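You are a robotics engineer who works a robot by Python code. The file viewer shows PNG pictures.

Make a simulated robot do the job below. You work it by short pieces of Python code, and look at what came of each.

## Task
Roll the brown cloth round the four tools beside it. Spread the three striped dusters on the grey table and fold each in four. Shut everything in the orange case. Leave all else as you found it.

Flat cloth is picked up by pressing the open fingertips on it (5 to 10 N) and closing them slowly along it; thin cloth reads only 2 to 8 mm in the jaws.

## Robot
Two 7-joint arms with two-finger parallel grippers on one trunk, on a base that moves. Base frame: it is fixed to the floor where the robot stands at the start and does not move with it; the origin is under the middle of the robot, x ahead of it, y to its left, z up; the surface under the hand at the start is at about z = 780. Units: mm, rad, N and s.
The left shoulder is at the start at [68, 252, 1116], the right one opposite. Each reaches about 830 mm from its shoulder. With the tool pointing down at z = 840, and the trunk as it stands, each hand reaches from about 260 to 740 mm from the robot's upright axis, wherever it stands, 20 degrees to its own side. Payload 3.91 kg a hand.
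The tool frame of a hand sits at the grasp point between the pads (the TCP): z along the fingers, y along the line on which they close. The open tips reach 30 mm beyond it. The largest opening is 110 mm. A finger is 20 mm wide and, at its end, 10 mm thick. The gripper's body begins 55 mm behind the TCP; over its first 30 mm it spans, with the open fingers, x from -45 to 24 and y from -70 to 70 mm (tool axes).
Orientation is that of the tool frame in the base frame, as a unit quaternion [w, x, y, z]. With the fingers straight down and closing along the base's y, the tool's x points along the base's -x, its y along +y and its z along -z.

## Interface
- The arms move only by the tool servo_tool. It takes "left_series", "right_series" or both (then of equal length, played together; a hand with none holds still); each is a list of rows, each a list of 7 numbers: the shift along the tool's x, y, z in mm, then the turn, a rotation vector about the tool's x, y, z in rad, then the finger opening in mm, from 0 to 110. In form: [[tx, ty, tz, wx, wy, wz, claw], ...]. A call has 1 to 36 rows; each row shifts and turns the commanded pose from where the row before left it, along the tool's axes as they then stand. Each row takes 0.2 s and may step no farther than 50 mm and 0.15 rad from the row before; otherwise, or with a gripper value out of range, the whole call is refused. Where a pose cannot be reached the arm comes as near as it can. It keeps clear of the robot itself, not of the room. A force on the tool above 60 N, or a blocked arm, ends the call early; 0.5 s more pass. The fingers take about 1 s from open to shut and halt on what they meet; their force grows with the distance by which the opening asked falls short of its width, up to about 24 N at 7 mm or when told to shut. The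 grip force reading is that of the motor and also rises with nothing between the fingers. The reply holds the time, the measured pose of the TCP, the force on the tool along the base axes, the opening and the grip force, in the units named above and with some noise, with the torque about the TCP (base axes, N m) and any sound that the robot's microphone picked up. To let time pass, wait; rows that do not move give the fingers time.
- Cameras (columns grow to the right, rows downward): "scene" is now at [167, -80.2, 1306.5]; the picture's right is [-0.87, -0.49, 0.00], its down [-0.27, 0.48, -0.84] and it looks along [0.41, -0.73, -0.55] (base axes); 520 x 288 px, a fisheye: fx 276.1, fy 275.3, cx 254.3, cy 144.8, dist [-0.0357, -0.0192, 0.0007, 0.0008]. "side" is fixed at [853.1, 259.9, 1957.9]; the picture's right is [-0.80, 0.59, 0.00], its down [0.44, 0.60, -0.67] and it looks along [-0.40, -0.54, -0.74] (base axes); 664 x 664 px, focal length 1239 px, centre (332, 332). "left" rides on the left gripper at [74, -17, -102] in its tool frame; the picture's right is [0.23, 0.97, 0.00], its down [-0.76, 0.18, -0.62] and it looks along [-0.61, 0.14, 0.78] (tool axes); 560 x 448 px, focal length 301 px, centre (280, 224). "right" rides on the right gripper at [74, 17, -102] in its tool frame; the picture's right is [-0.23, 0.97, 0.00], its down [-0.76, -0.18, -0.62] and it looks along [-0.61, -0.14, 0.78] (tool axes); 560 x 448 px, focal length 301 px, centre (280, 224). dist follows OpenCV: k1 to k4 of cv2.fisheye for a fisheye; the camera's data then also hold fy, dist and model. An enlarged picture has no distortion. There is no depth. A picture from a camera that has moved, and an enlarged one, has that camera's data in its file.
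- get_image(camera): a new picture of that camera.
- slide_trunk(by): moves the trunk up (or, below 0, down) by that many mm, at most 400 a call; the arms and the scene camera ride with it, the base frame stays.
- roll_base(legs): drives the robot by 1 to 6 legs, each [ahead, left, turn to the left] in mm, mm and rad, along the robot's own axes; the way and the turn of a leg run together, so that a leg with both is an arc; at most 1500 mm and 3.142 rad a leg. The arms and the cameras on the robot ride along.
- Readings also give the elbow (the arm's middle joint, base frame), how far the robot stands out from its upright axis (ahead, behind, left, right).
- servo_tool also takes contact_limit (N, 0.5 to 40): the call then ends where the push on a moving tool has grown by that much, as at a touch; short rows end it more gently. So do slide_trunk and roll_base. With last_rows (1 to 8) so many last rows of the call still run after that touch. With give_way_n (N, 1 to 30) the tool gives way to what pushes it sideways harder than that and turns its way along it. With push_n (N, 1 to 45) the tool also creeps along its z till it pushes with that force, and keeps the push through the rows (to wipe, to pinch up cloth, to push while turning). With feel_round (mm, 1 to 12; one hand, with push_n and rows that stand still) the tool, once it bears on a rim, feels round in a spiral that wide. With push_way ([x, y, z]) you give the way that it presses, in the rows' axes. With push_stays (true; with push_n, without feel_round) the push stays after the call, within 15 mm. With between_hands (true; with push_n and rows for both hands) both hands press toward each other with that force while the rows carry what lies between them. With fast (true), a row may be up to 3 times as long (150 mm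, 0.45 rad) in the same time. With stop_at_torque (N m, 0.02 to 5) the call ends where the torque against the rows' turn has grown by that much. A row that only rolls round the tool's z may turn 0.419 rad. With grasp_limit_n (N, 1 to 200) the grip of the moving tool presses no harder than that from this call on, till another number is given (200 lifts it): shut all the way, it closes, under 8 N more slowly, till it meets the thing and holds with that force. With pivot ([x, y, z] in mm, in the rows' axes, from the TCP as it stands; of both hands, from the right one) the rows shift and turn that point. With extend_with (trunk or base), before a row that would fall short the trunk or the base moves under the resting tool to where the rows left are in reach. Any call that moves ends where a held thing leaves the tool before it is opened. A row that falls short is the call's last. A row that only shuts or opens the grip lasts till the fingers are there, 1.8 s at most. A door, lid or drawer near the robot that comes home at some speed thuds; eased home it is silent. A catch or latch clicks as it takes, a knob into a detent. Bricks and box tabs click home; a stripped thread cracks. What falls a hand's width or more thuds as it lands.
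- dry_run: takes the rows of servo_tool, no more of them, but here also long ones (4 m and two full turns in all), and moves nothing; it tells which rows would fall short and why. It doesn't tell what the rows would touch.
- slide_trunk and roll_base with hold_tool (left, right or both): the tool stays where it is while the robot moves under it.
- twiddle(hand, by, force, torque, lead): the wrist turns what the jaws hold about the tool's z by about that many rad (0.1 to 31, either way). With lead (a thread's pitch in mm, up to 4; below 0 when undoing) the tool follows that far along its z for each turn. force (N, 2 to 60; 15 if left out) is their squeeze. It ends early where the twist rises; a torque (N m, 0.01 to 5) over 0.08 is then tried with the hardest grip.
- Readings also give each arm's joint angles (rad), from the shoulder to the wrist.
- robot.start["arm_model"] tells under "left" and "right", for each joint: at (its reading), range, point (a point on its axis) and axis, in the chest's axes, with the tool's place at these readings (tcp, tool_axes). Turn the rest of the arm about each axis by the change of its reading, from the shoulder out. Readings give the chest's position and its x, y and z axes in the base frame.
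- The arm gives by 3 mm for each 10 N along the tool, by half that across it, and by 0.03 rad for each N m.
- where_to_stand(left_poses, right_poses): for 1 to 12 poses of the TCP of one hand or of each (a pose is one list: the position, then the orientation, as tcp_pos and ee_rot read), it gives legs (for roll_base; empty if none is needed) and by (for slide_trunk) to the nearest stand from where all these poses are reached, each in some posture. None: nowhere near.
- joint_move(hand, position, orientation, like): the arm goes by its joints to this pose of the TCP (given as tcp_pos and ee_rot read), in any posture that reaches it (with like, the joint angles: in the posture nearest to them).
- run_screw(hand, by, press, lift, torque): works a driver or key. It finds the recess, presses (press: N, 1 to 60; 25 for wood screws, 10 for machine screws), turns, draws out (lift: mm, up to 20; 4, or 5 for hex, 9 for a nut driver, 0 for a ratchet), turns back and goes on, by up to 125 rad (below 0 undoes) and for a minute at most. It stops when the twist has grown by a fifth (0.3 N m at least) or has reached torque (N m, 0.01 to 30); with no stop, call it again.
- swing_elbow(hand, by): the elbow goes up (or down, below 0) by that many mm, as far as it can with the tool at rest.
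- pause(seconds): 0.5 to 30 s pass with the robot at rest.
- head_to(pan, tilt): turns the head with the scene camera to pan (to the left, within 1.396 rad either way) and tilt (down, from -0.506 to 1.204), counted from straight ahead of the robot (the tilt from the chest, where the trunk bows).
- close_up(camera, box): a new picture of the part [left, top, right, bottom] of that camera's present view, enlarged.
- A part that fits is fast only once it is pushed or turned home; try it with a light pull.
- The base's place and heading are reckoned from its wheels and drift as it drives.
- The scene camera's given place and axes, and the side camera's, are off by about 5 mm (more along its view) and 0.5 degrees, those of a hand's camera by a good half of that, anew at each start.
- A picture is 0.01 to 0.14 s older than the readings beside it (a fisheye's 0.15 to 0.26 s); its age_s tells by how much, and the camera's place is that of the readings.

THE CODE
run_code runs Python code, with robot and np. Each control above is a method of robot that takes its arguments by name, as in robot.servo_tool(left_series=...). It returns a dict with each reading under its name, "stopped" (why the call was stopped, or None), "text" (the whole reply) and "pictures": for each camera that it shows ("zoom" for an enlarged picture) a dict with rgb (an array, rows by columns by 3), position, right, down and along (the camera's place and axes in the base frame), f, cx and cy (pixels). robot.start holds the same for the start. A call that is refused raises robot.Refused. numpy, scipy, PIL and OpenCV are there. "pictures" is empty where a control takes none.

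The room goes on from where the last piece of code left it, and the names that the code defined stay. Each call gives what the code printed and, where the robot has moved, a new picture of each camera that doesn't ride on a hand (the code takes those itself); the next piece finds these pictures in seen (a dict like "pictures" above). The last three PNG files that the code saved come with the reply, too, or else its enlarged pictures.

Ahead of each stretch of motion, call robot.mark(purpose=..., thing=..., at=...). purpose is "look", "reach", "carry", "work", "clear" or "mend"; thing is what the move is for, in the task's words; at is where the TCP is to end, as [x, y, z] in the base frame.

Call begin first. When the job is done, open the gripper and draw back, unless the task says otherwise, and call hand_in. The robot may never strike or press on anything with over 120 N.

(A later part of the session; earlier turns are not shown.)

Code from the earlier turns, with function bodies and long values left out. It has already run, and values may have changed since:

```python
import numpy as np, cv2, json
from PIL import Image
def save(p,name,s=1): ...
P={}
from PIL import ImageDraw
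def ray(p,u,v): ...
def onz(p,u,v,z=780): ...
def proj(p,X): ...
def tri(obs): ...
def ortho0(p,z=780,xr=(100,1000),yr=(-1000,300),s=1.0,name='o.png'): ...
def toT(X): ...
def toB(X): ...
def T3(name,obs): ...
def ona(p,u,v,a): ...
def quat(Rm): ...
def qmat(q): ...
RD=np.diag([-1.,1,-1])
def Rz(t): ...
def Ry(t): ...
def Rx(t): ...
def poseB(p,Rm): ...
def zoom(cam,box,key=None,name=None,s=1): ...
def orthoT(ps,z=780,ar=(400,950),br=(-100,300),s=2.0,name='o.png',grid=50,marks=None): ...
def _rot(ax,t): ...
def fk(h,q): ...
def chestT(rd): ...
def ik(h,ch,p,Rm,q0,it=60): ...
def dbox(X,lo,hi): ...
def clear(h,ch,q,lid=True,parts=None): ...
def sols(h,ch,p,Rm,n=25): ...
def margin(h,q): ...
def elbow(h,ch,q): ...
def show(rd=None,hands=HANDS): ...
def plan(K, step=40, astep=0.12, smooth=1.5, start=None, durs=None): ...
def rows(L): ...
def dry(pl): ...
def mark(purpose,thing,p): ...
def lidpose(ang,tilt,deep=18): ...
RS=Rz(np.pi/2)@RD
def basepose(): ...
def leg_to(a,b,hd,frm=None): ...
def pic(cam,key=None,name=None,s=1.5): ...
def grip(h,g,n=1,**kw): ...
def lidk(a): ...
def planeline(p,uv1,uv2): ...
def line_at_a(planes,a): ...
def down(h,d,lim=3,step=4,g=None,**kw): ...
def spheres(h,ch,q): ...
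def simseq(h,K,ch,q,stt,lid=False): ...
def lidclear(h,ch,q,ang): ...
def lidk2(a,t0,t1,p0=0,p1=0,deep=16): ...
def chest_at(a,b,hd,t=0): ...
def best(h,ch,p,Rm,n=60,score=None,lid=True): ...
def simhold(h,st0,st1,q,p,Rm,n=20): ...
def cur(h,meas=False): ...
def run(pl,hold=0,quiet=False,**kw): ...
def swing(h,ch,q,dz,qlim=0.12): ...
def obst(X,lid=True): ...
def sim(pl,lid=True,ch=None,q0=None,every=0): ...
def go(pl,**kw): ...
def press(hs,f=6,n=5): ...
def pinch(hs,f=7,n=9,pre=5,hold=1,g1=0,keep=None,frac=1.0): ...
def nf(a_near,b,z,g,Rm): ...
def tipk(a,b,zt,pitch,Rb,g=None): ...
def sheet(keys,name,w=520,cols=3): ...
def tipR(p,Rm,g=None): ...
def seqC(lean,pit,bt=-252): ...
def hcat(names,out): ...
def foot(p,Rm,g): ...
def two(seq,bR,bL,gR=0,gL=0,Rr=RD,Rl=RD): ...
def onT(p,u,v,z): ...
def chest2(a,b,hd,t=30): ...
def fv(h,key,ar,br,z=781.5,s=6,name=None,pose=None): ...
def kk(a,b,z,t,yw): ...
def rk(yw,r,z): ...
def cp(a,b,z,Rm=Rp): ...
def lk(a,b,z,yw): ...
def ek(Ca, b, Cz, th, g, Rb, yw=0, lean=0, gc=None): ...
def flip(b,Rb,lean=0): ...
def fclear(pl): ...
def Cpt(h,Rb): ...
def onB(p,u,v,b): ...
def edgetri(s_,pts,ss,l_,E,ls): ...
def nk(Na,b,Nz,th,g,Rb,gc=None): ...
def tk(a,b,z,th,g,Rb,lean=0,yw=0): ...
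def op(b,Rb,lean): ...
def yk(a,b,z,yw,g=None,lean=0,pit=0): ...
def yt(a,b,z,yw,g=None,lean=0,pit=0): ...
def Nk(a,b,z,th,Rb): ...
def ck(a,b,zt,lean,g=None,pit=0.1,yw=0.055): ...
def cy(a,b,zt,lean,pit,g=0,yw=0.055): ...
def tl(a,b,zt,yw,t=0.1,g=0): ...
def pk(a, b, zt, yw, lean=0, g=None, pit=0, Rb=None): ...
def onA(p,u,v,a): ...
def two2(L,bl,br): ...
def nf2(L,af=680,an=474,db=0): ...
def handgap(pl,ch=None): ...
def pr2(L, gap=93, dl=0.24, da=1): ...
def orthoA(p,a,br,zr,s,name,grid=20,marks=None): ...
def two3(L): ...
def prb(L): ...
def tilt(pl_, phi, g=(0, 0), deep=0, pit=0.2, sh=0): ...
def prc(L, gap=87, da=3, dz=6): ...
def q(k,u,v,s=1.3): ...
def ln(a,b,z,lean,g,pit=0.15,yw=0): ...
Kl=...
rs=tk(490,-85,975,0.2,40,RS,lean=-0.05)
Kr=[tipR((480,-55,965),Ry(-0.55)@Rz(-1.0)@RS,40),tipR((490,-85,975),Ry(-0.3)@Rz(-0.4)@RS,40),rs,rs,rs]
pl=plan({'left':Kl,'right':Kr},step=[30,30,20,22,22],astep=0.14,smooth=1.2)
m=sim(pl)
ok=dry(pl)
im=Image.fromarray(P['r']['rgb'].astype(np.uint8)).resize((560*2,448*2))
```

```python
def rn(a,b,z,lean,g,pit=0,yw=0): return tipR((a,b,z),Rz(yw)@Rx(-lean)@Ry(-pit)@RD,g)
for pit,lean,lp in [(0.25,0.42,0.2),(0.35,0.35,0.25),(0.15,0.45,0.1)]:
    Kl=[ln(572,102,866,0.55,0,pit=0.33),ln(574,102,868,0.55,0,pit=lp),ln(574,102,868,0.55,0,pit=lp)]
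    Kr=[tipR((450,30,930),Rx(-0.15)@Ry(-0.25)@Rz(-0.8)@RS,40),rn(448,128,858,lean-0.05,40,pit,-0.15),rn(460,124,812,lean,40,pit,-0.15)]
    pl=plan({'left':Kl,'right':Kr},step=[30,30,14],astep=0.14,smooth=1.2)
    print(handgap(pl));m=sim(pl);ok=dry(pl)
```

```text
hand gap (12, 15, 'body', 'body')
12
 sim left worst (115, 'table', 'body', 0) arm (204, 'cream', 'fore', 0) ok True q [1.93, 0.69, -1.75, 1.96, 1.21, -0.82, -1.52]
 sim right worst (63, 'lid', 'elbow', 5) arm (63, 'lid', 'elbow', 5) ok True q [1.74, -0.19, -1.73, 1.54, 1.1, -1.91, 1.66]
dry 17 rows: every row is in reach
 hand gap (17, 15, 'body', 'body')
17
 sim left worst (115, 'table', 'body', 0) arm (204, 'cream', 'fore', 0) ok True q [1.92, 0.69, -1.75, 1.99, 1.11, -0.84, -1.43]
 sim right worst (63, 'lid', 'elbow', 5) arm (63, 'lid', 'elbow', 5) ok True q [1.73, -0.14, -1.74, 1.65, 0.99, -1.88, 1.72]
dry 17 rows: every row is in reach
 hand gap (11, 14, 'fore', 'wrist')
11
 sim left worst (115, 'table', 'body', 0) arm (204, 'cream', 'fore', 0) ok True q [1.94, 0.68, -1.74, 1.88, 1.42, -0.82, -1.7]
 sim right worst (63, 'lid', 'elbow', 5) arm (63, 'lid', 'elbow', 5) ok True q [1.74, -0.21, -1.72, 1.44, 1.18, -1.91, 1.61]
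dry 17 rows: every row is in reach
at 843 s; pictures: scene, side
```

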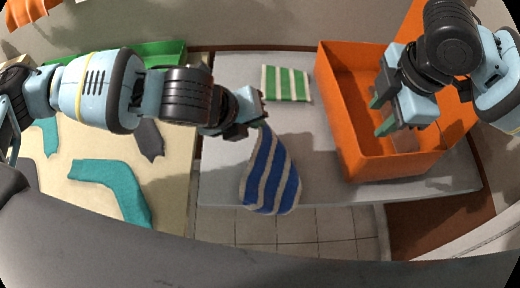

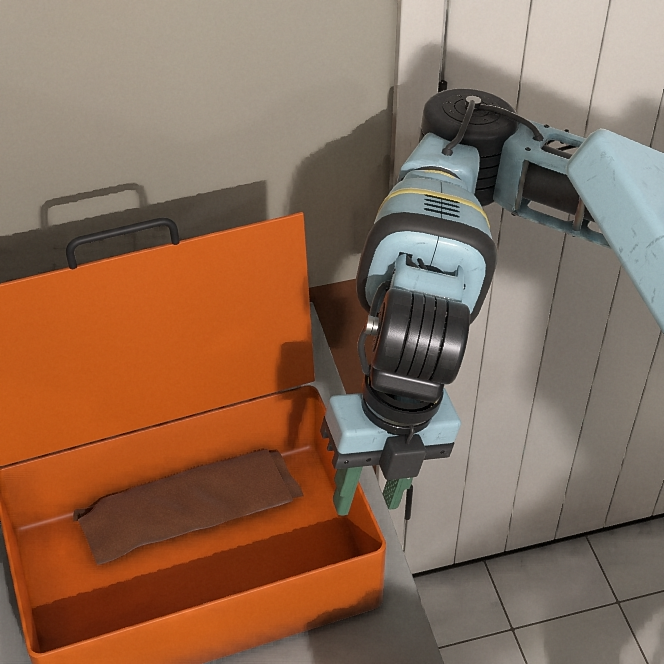

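```python
Kl=[ln(572,102,866,0.55,0,pit=0.3),ln(574,102,868,0.55,0,pit=0.2)]
Kr=[tipR((450,30,930),Rx(-0.15)@Ry(-0.25)@Rz(-0.8)@RS,40),rn(449,133,846,0.4,40,0.35,-0.15)]
pl=plan({'left':Kl,'right':Kr},step=[30,26],astep=0.14,smooth=1.2)
print(handgap(pl))
mark('mend','blue duster',pl['right'][-1][0])
go(pl)
zoom('scene',[205,125,315,235],'sc2','sc.png',1.4)
pic('right','r','r.png',1.5)
```

```text
hand gap (26, 12, 'body', 'body')
26
 sim left worst (115, 'table', 'body', 0) arm (204, 'cream', 'fore', 0) ok True q [1.93, 0.69, -1.75, 1.96, 1.21, -0.82, -1.52]
 sim right worst (64, 'lid', 'elbow', 5) arm (64, 'lid', 'elbow', 5) ok True q [1.77, -0.2, -1.7, 1.66, 1.07, -1.98, 1.73]
dry 14 rows: every row is in reach
t 846.3 stopped: None | base [ 61.7 137. ] -0.178 chest z 1155.3
  left p [568.1 116.9 892.6] z [0.21, -0.52, -0.83] x [0.98, 0.11, 0.18] F [ 0.6  1.  -0.9] op 2.1 gf 23.4 el [ 470.2  511.2 1114. ] q [1.92, 0.69, -1.75, 1.96, 1.19, -0.82, -1.51]
  right p [439.1 145.5 872.3] z [0.28, -0.41, -0.86] x [-0.95, 0.01, -0.32] F [-0.8 -0.1 -0.8] op 39.8 gf 0.1 el [ 405.1  -69.7 1126.1] q [1.99, -0.25, -1.87, 1.66, 1.29, -1.76, 1.83]
   * left joints allow a turn about the tool's z of [2.094, -5.061]
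   * right joints allow a turn about the tool's z of [1.222, -0.873]
   * stops so far 1
at 846 s; pictures: scene, side, sc.png, r.png
```

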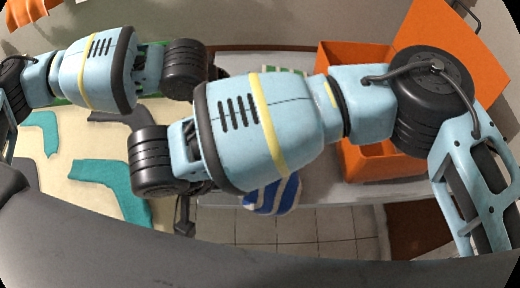

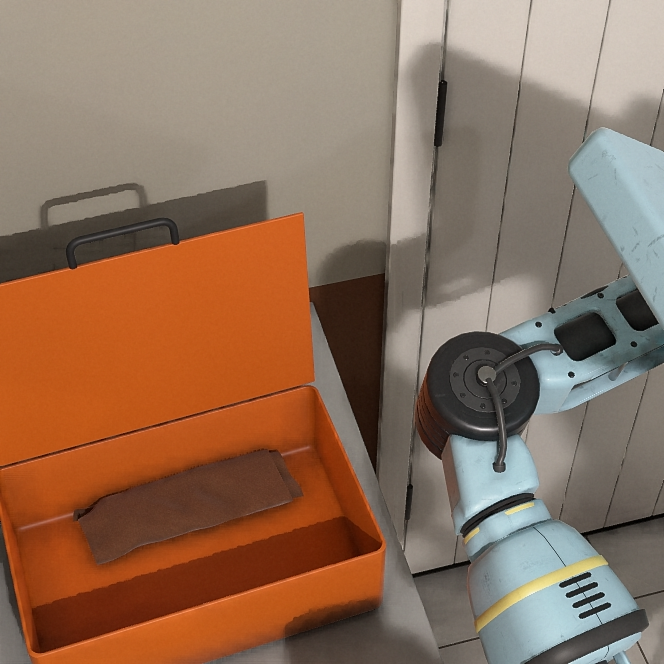

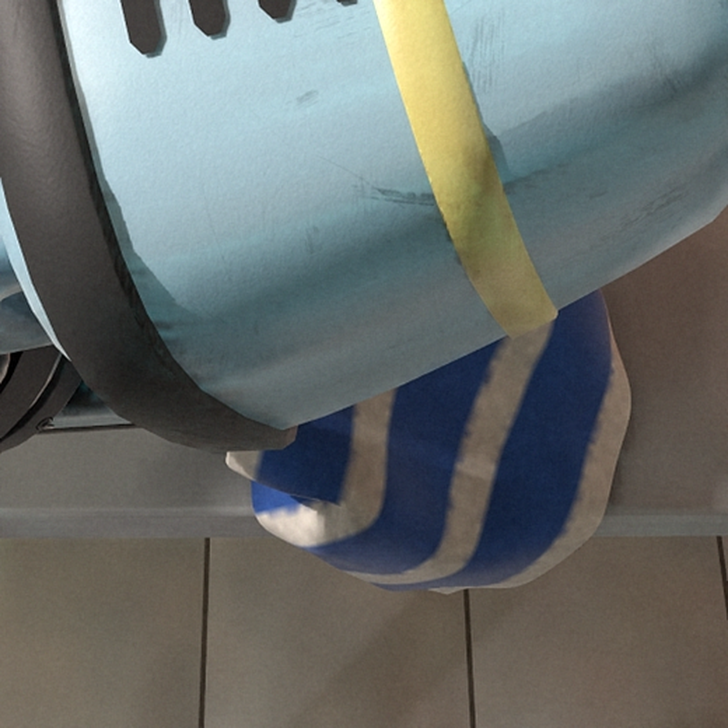

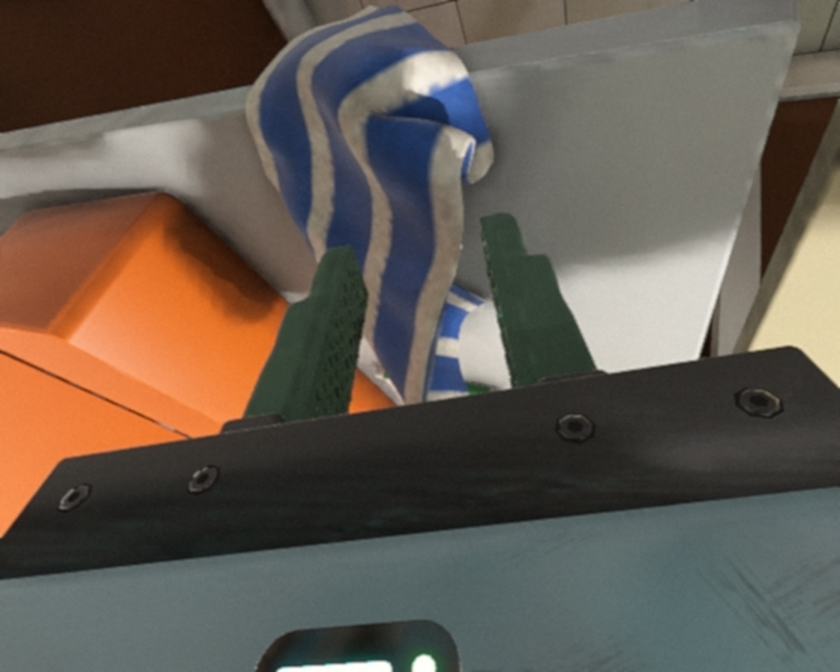

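```python
T3('kink',[q('sc2',226,458,1.4),q('r',474,142,1.5)])
T3('kink inner',[q('sc2',338,503,1.4),q('r',367,118,1.5)])
for u,v in [(463,200),(462,245),(450,290),(432,350)]:
    print([np.round(onT(P['r'],u/1.5,v/1.5,z)).tolist() for z in (820,828,836,844)])
```

```text
kink [440.3 141.9 797.8] [3. 3.]
kink inner [422.2 108.2 804. ] [3.3 3.3]
[[443.0, 141.0, 820.0], [436.0, 146.0, 828.0], [429.0, 150.0, 836.0], [421.0, 155.0, 844.0]]
[[466.0, 134.0, 820.0], [457.0, 139.0, 828.0], [448.0, 144.0, 836.0], [439.0, 149.0, 844.0]]
[[496.0, 119.0, 820.0], [485.0, 126.0, 828.0], [474.0, 132.0, 836.0], [463.0, 138.0, 844.0]]
[[557.0, 88.0, 820.0], [542.0, 96.0, 828.0], [526.0, 105.0, 836.0], [511.0, 113.0, 844.0]]
at 846 s; pictures: none, as the robot has not moved
```

```python
Kr=[rn(458,132,822,0.42,36,0.38,-0.18),rn(466,127,802,0.42,32,0.4,-0.2)]
pl=plan({'left':[(None,None,None)]*2,'right':Kr},step=[12,9],astep=0.14,smooth=1.0)
print(handgap(pl));pl.pop('left');fclear(pl)
mark('mend','blue duster',pl['right'][-1][0])
go(pl)
zoom('right',[180,40,400,270],'zr','zr.png',1.3)
```

```text
hand gap (28, 2, 'body', 'body')
28
 fingers vs table right (np.float64(7.5), 6, array([460., 151., 787.]))
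 sim right worst (65, 'table', 'body', 6) arm (153, 'caseL', 'elbow', 6) ok True q [1.92, -0.28, -1.97, 1.55, 1.21, -1.71, 1.83]
dry 6 rows: every row is in reach
t 847.9 stopped: None | base [ 61.8 137.1] -0.178 chest z 1155.3
  right p [456.3 140.8 826.7] z [0.3, -0.44, -0.84] x [-0.94, 0.02, -0.35] F [-0.4  0.  -0.7] op 32.7 gf 0.1 el [ 401.4  -62.7 1100.1] q [1.91, -0.27, -1.97, 1.55, 1.21, -1.71, 1.82]
   * right joints allow a turn about the tool's z of [1.222, -0.175]
   * stops so far 1
at 848 s; pictures: scene, side, zr.png
```

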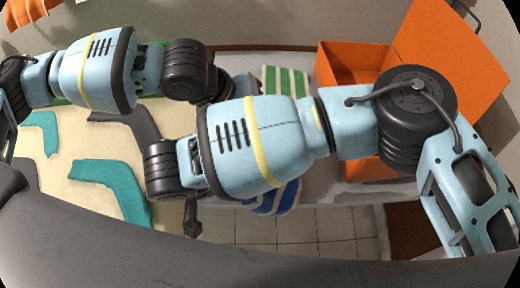

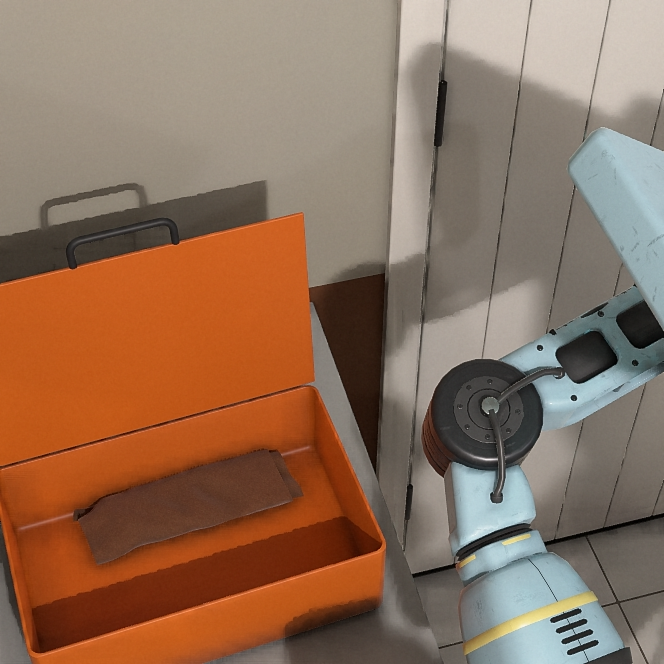

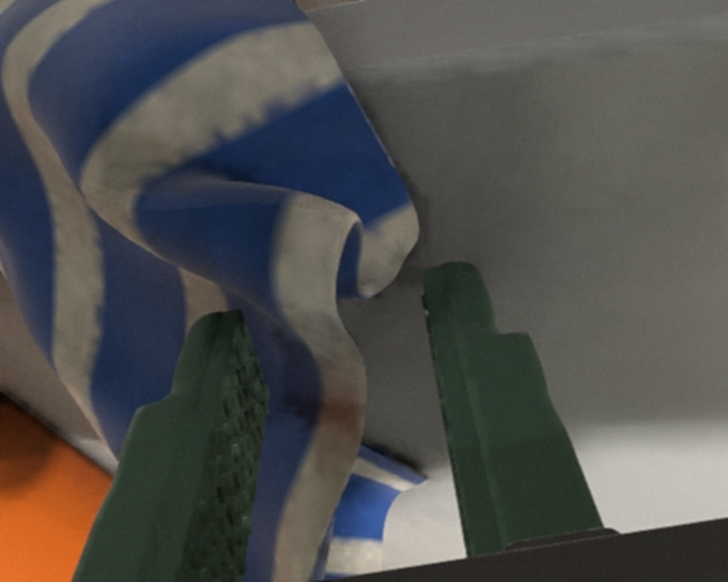

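```python
Kr=[rn(468,124,796,0.42,18,0.4,-0.2),rn(468,124,795,0.42,0,0.4,-0.2)]
pl=plan({'right':Kr},step=[12,9],durs=[2,3],smooth=0.5)
fclear(pl)
mark('mend','blue duster',pl['right'][-1][0])
go(pl,hold=2)
zoom('right',[180,40,400,270],'zr','zr.png',1.3)
```

```text
fingers vs table right (np.float64(4.8), 3, array([461., 140., 785.]))
 sim right worst (58, 'table', 'body', 5) arm (148, 'caseL', 'elbow', 3) ok True q [1.9, -0.27, -1.98, 1.54, 1.19, -1.7, 1.83]
dry 6 rows: every row is in reach
t 850.3 stopped: None | base [ 61.8 137.1] -0.178 chest z 1156.1
  right p [459.3 137.  820.6] z [0.31, -0.45, -0.84] x [-0.93, 0.03, -0.36] F [-0.2 -0.2 -0.1] op 2.8 gf 24.1 el [ 401.4  -62.7 1100.1] q [1.91, -0.27, -1.99, 1.54, 1.2, -1.69, 1.83]
   * left_mean force [0.67, 0.76, -0.69]
   * right_mean force [-0.25, -0.03, -0.12]
   * right joints allow a turn about the tool's z of [1.396, -0.175]
   * stops so far 1
at 850 s; pictures: scene, side, zr.png
```

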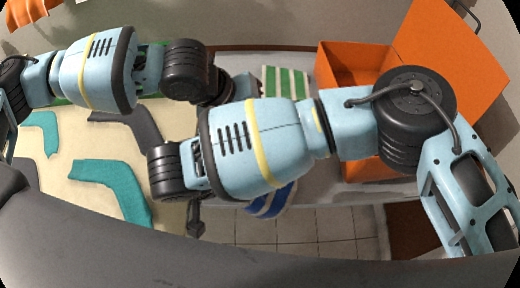

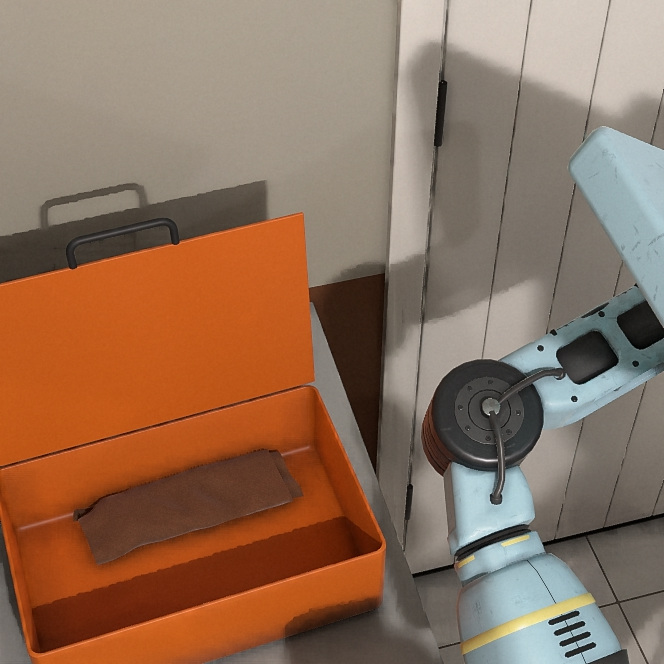

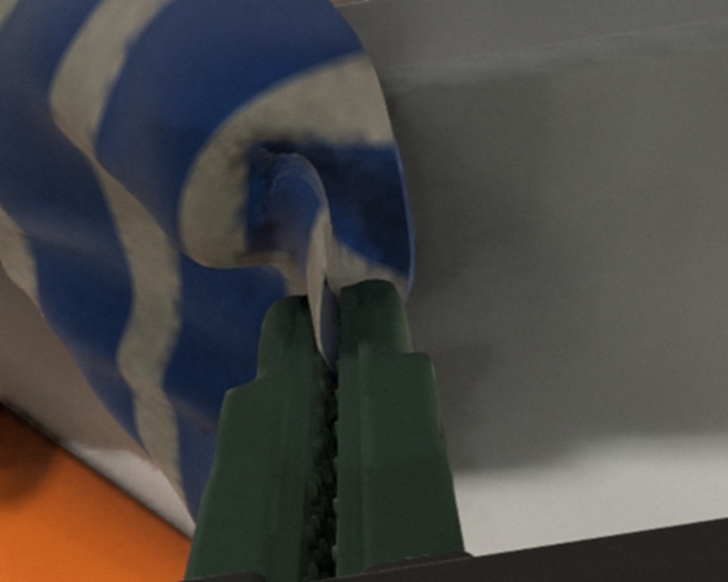

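```python
Kl=[ln(590,92,900,0.45,0,pit=0.12),ln(625,55,925,0.25,0,pit=0.0),ln(644,10,928,0.1,0,pit=-0.03)]
Kr=[rn(476,104,842,0.36,0,0.27,-0.12),rn(499,60,903,0.22,0,0.1,-0.04),rn(516,10,926,0.1,0,0.0,0)]
pl=plan({'left':Kl,'right':Kr},step=[20,24,20],astep=0.12,smooth=1.2)
print(handgap(pl),[round(np.linalg.norm(l[0]+30*l[1][:,2]-r[0]-30*r[1][:,2])) for l,r in zip(pl['left'],pl['right'])])
mark('mend','blue duster',pl['right'][-1][0])
go(pl,hold=2)
zoom('scene',[195,70,345,220],'sc2','sc.png',1.4)
pic('right','r','r.png',1.3);pic('left','l','l.png',1.3)
```

```text
hand gap (-6, 11, 'fore', 'wrist')
-6 [130, 130, 129, 128, 128, 127, 127, 128, 128, 128, 128, 128]
 sim left worst (125, 'table', 'body', 0) arm (206, 'rail', 'wrist', 11) ok True q [2.09, 0.03, -1.72, 0.98, 1.78, -1.41, -2.03]
 sim right worst (58, 'table', 'body', 0) arm (74, 'lid', 'elbow', 11) ok True q [2.07, 0.29, -1.63, 1.71, 1.57, -1.61, 1.23]
dry 11 rows: every row is in reach
t 853.0 stopped: None | base [ 61.8 137.1] -0.178 chest z 1153.6
  left p [644.9  12.8 957.7] z [-0.03, -0.1, -0.99] x [1.0, -0.0, -0.03] F [-0.9  0.4 -0.3] op 2.1 gf 23.9 el [ 491.   295.5 1164. ] q [2.09, 0.03, -1.7, 0.98, 1.77, -1.42, -2.03]
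  right p [515.2  13.  955.1] z [0.0, -0.1, -0.99] x [-1.0, 0.01, -0.0] F [-0.6  0.1 -0.8] op 2.8 gf 24.2 el [ 385.4 -248.4 1156.9] q [2.06, 0.3, -1.62, 1.72, 1.57, -1.62, 1.24]
   * left_mean force [-0.62, 0.57, -0.35]
   * right_mean force [-0.46, 0.08, -0.62]
   * left joints allow a turn about the tool's z of [0.873, -5.236]
   * right joints allow a turn about the tool's z of [1.745, -4.189]
   * stops so far 1
at 854 s; pictures: scene, side, sc.png, r.png, l.png
```

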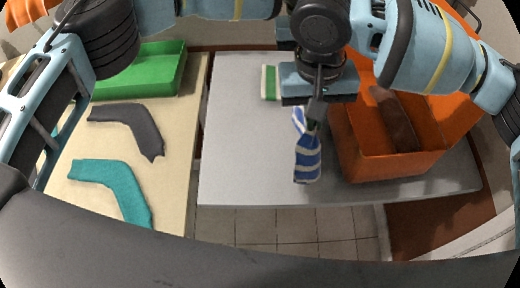

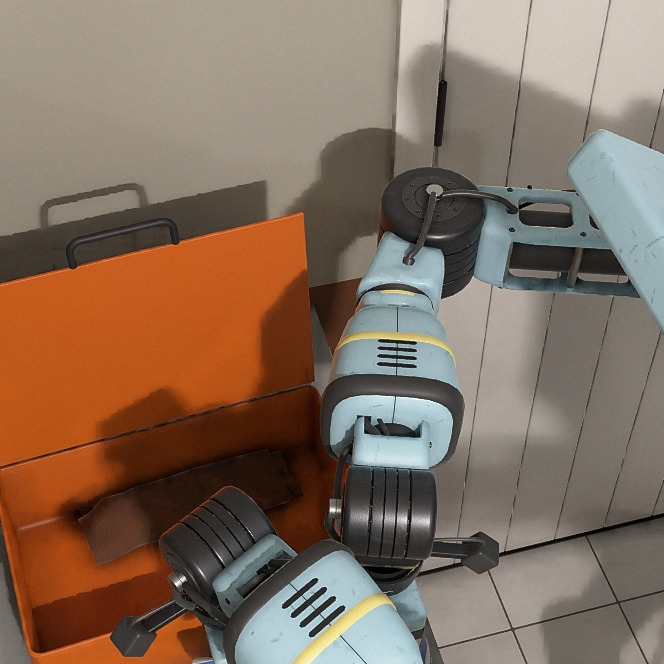

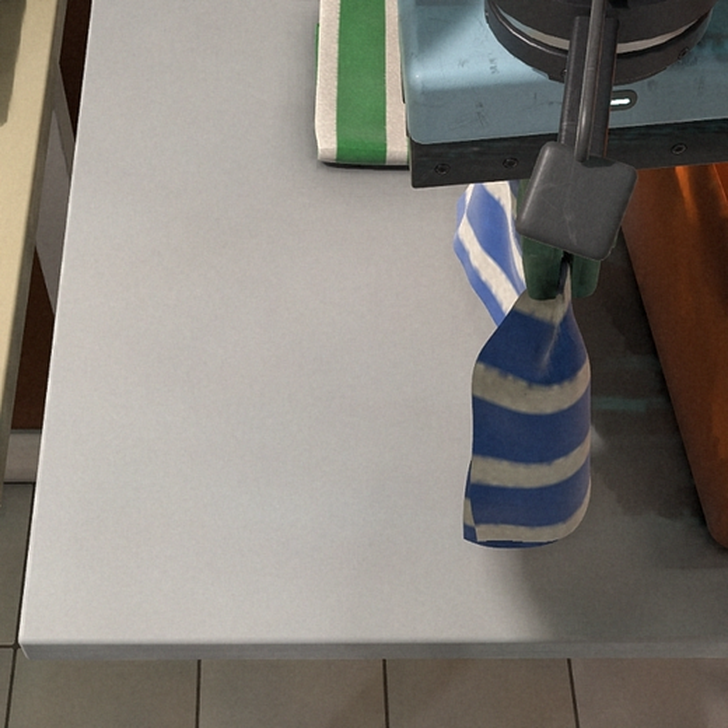

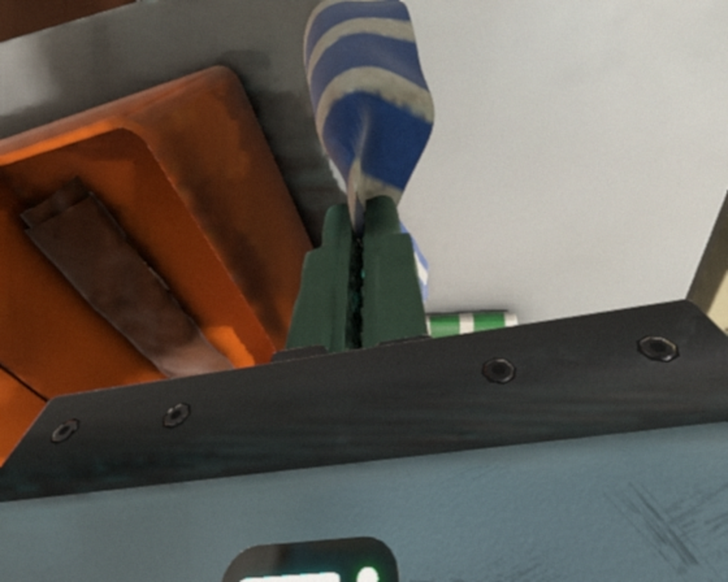

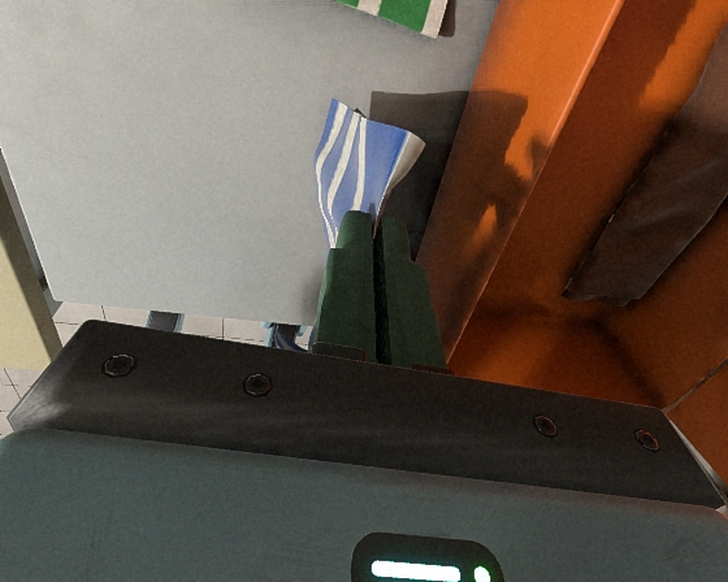

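```python
zoom('right',[210,60,370,220],'zr','zr.png',1.5)
zoom('scene',[285,105,335,155],'sc2','sc.png',1.4)
zoom('left',[180,150,340,290],'zl','zl.png',1.3)
```

```text
at 855 s; pictures: zr.png, sc.png, zl.png
```

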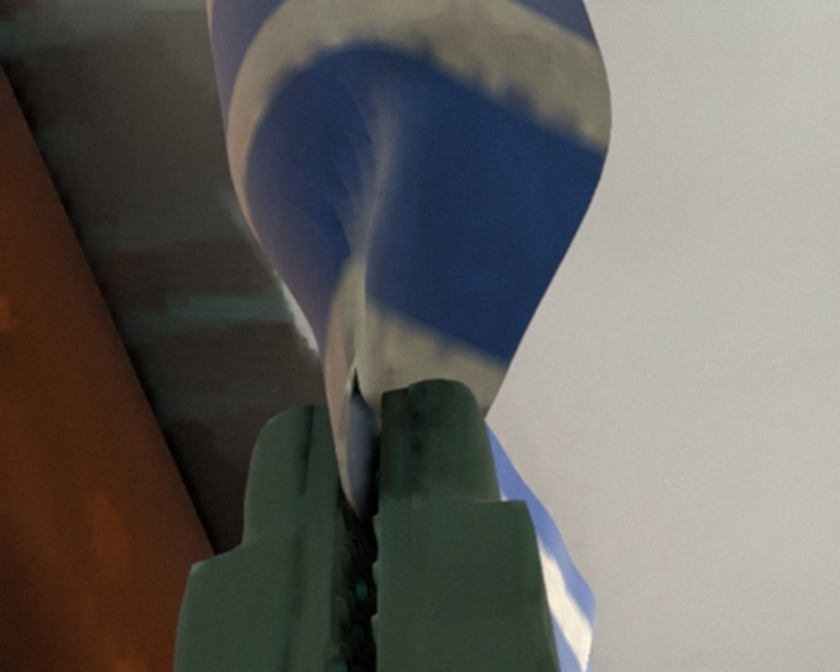

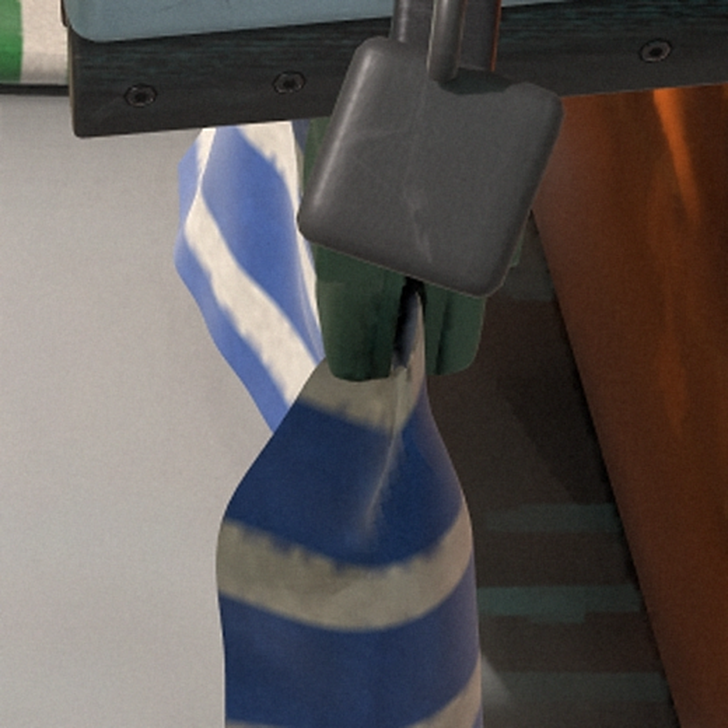

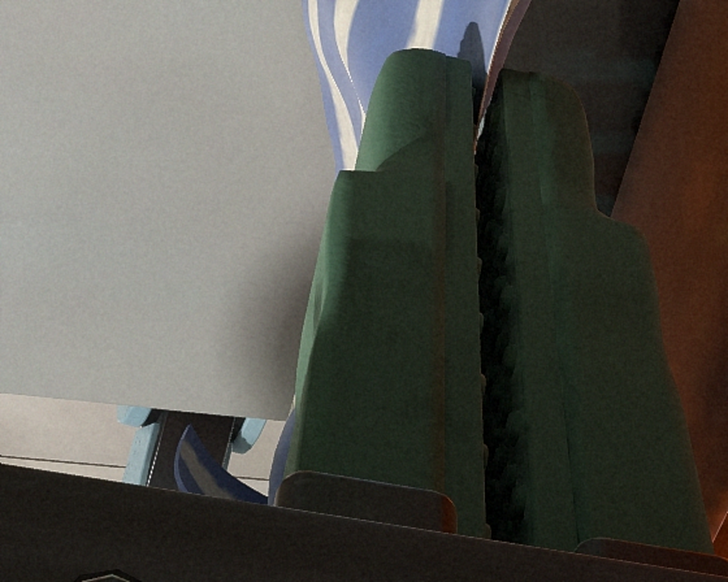

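```python
zoom('scene',[275,110,355,190],'sc2','sc.png',1.5)
pic('right','r','r.png',1.5)
```

```text
at 855 s; pictures: sc.png, r.png
```

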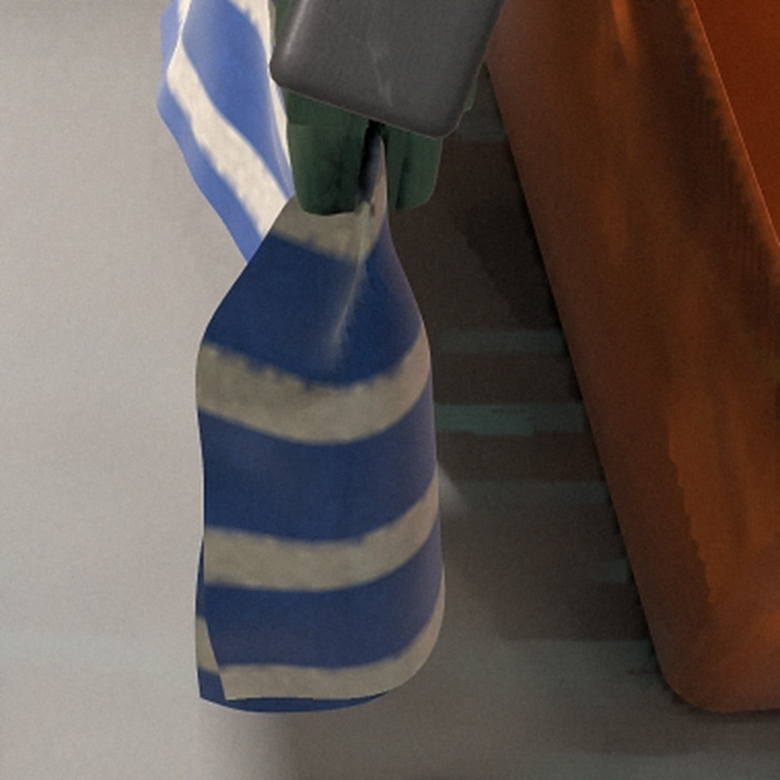

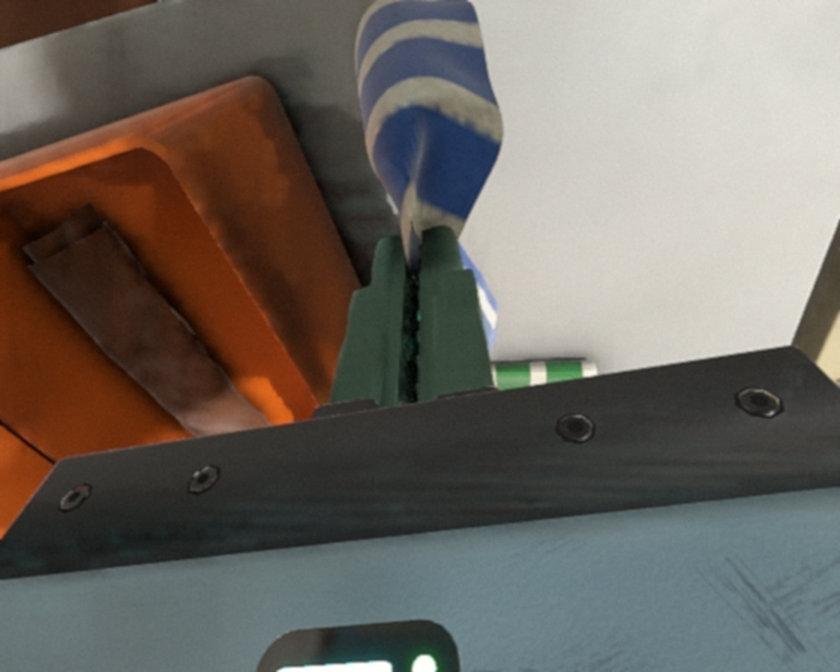

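```python
Kl=[ln(644,10,898,0.08,0,pit=-0.06),ln(644,10,898,0.08,0,pit=-0.06)]
Kr=[rn(516,10,896,0.08,0,0.06,0),rn(514,10,891,0.08,13,0.08,0)]
pl=plan({'left':Kl,'right':Kr},step=[12,10],astep=0.12,smooth=0.6,durs=[0,2])
print(handgap(pl))
mark('mend','blue duster',pl['right'][-1][0])
go(pl,hold=2)
zoom('scene',[255,100,365,210],'sc2','sc.png',1.4)
pic('right','r','r.png',1.3);pic('left','l','l.png',1.3)
```

```text
hand gap (-5, 0, 'fore', 'wrist')
-5
 sim left worst (97, 'caseL', 'body', 4) arm (191, 'caseL', 'wrist', 4) ok True q [2.04, -0.0, -1.72, 0.91, 1.77, -1.42, -2.07]
 sim right worst (67, 'lid', 'elbow', 4) arm (67, 'lid', 'elbow', 4) ok True q [2.02, 0.33, -1.67, 1.79, 1.44, -1.53, 1.29]
dry 6 rows: every row is in reach
t 856.5 stopped: None | base [ 61.8 137.1] -0.178 chest z 1154.9
  left p [645.5  12.1 927.9] z [-0.06, -0.08, -1.0] x [1.0, -0.01, -0.06] F [-0.6  0.3 -0.5] op 2.1 gf 24.2 el [ 488.4  282.9 1149. ] q [2.04, -0.01, -1.74, 0.9, 1.78, -1.42, -2.07]
  right p [511.8  11.9 920.9] z [0.08, -0.08, -0.99] x [-1.0, -0.0, -0.08] F [-0.4 -0.  -0.5] op 13.3 gf 0.0 el [ 380.2 -257.9 1141.9] q [2.02, 0.33, -1.67, 1.79, 1.45, -1.52, 1.29]
   * left_mean force [-0.46, 0.49, -0.57]
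   * right_mean force [-0.47, 0.17, -0.55]
   * left joints allow a turn about the tool's z of [0.873, -5.236]
   * right joints allow a turn about the tool's z of [1.745, -4.189]
   * stops so far 1
at 857 s; pictures: scene, side, sc.png, r.png, l.png
```

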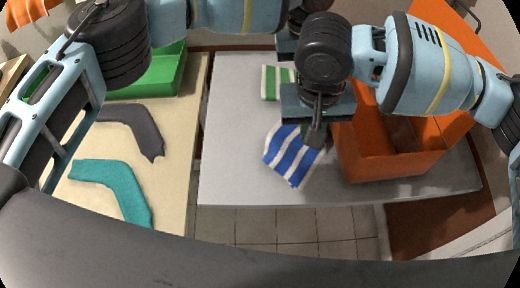

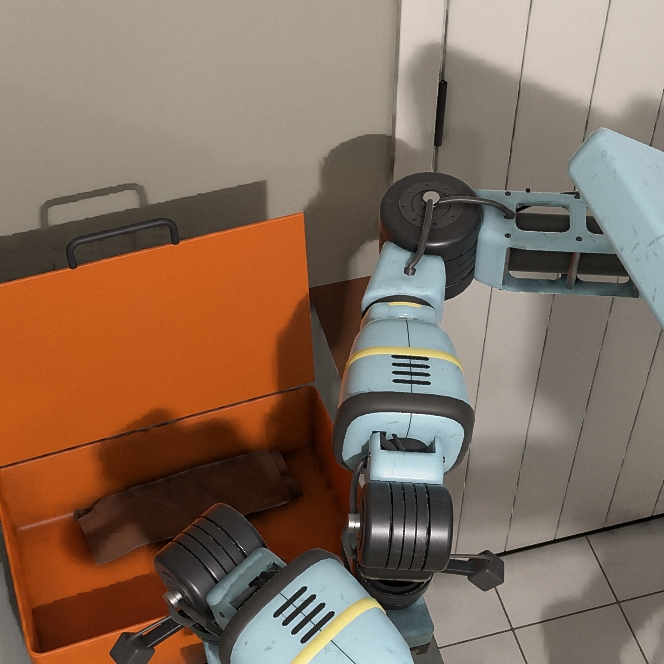

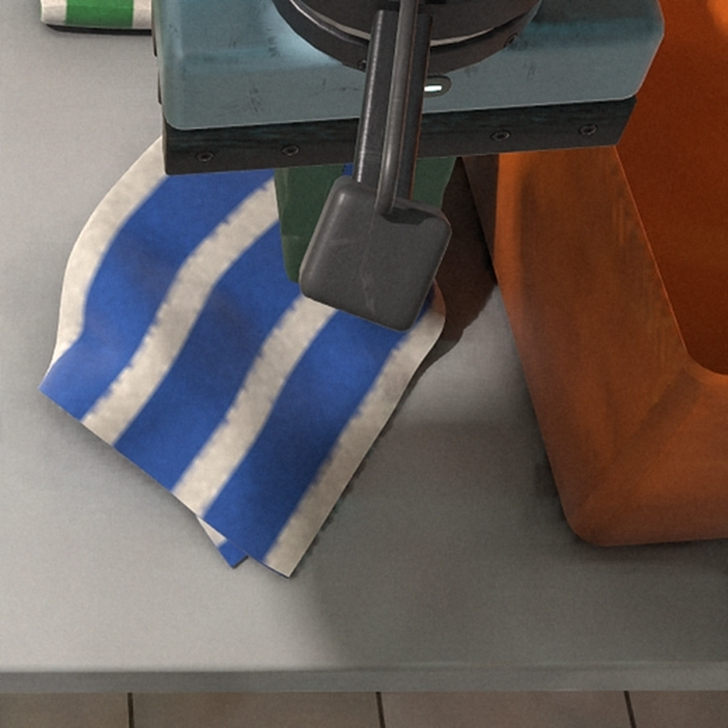

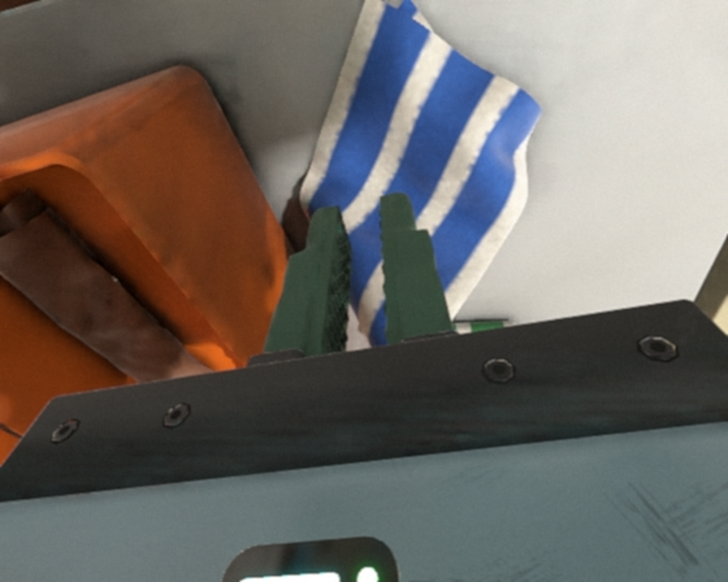

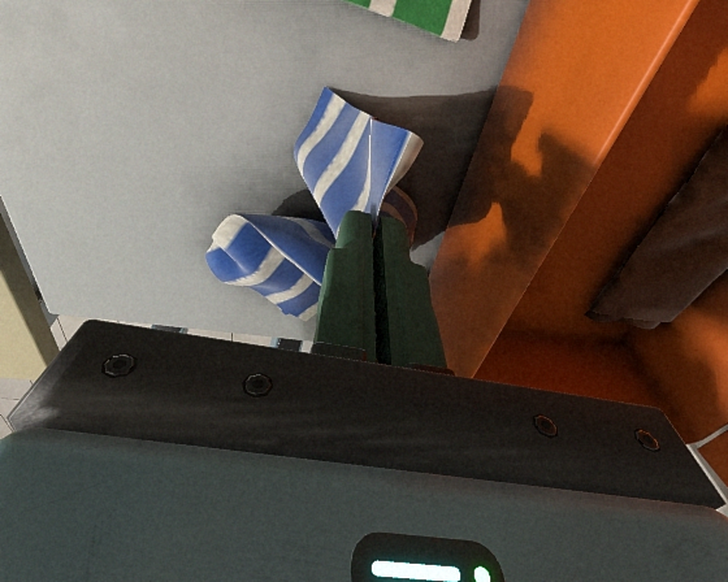

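```python
zoom('left',[145,140,275,260],'zl','zl.png',1.5)
zoom('right',[300,0,440,250],'zr','zr.png',1.6)
zoom('scene',[255,115,315,195],'sc2','sc.png',1.5)
```

```text
at 857 s; pictures: zl.png, zr.png, sc.png
```

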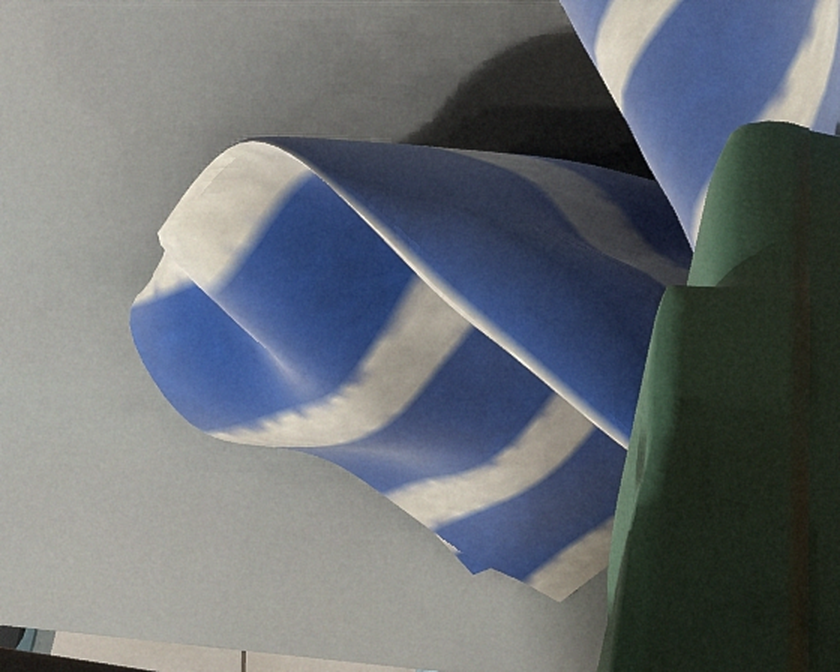

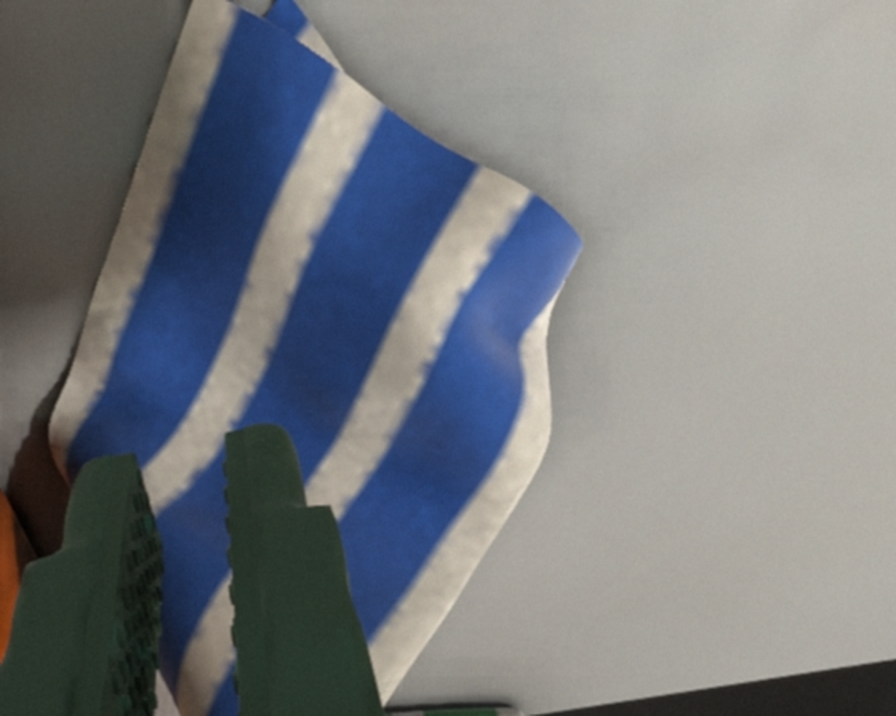

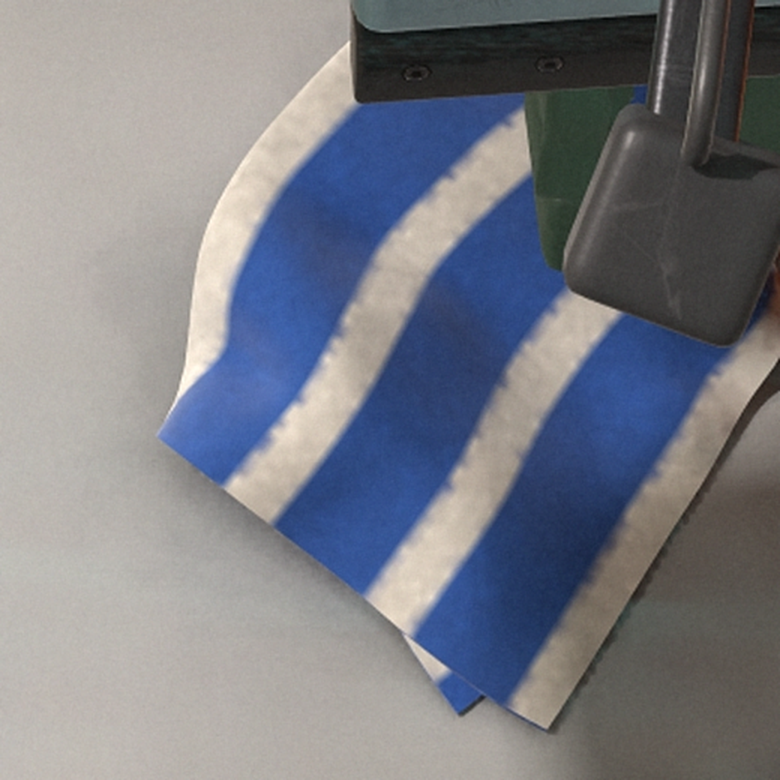

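```python
Kl=[ln(650,20,925,0.15,0,pit=0.15,yw=-0.1),ln(660,40,950,0.25,0,pit=0.4,yw=-0.2)]
Kr=[rn(495,45,890,0.18,24,0.25,-0.1),rn(505,108,858,0.35,36,0.5,-0.25)]
pl=plan({'left':Kl,'right':Kr},step=[16,20],astep=0.12,smooth=1.0)
hg=handgap(pl);m=sim(pl);ok=dry(pl)
print([ (i,handgap({h:[pl[h][i]] for h in pl})) for i in (1,2,3)])
```

```text
hand gap (9, 0, 'fore', 'wrist')
 sim left worst (97, 'caseL', 'body', 0) arm (191, 'caseL', 'wrist', 0) ok True q [2.18, 0.34, -1.79, 1.56, 1.41, -1.05, -1.81]
 sim right worst (67, 'lid', 'elbow', 0) arm (67, 'lid', 'elbow', 0) ok True q [2.02, -0.17, -1.88, 1.64, 1.16, -1.73, 1.83]
dry 8 rows: every row is in reach
 hand gap (12, 0, 'fore', 'wrist')
 hand gap (19, 0, 'fore', 'wrist')
 hand gap (27, 0, 'fore', 'wrist')
[(1, 12), (2, 19), (3, 27)]
at 857 s; pictures: scene, side
```

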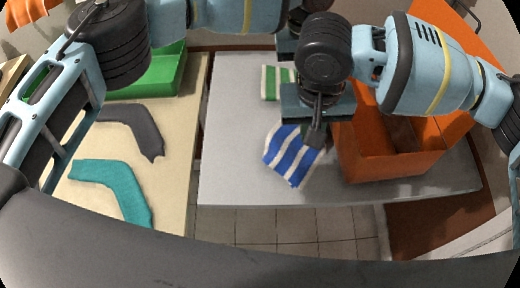

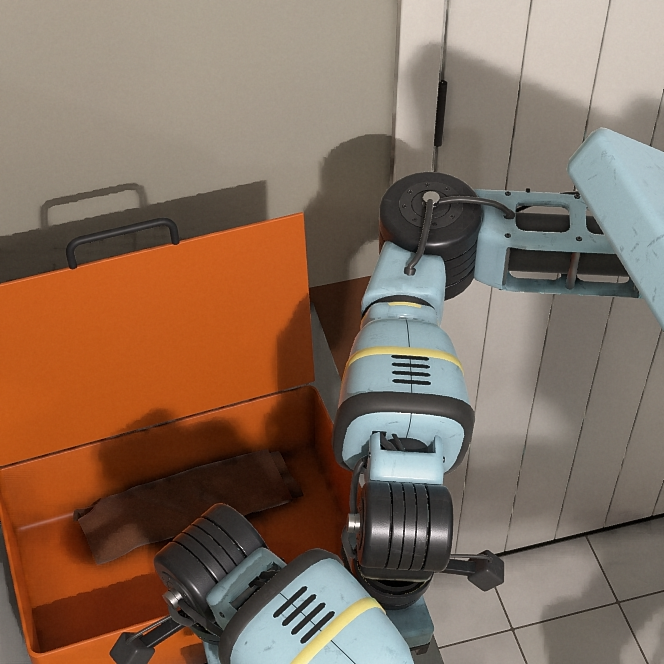

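```python
P['r0']=P['r']
mark('mend','blue duster',pl['right'][-1][0])
run(pl,hold=1)
zoom('scene',[215,80,345,210],'sc2','sc.png',1.4)
pic('right','r','r.png',1.5);pic('left','l','l.png',1.5)
```

```text
t 858.6 stopped: None | base [ 61.7 136.9] -0.178 chest z 1156.1
  left p [650.3  49.6 976.5] z [0.33, -0.3, -0.89] x [0.92, -0.09, 0.37] F [1.2 0.9 0. ] op 2.1 gf 24.1 el [ 496.6  399.5 1190.9] q [2.18, 0.34, -1.79, 1.56, 1.41, -1.04, -1.81]
  right p [491.8 121.1 882.9] z [0.39, -0.41, -0.82] x [-0.89, 0.05, -0.45] F [-0.4  0.  -0.7] op 34.5 gf 0.0 el [ 408.   -94.2 1133. ] q [2.0, -0.18, -1.88, 1.64, 1.15, -1.74, 1.82]
   * left joints allow a turn about the tool's z of [1.047, -4.887]
   * right joints allow a turn about the tool's z of [1.222, -1.92]
   * stops so far 1
at 859 s; pictures: scene, side, sc.png, r.png, l.png
```

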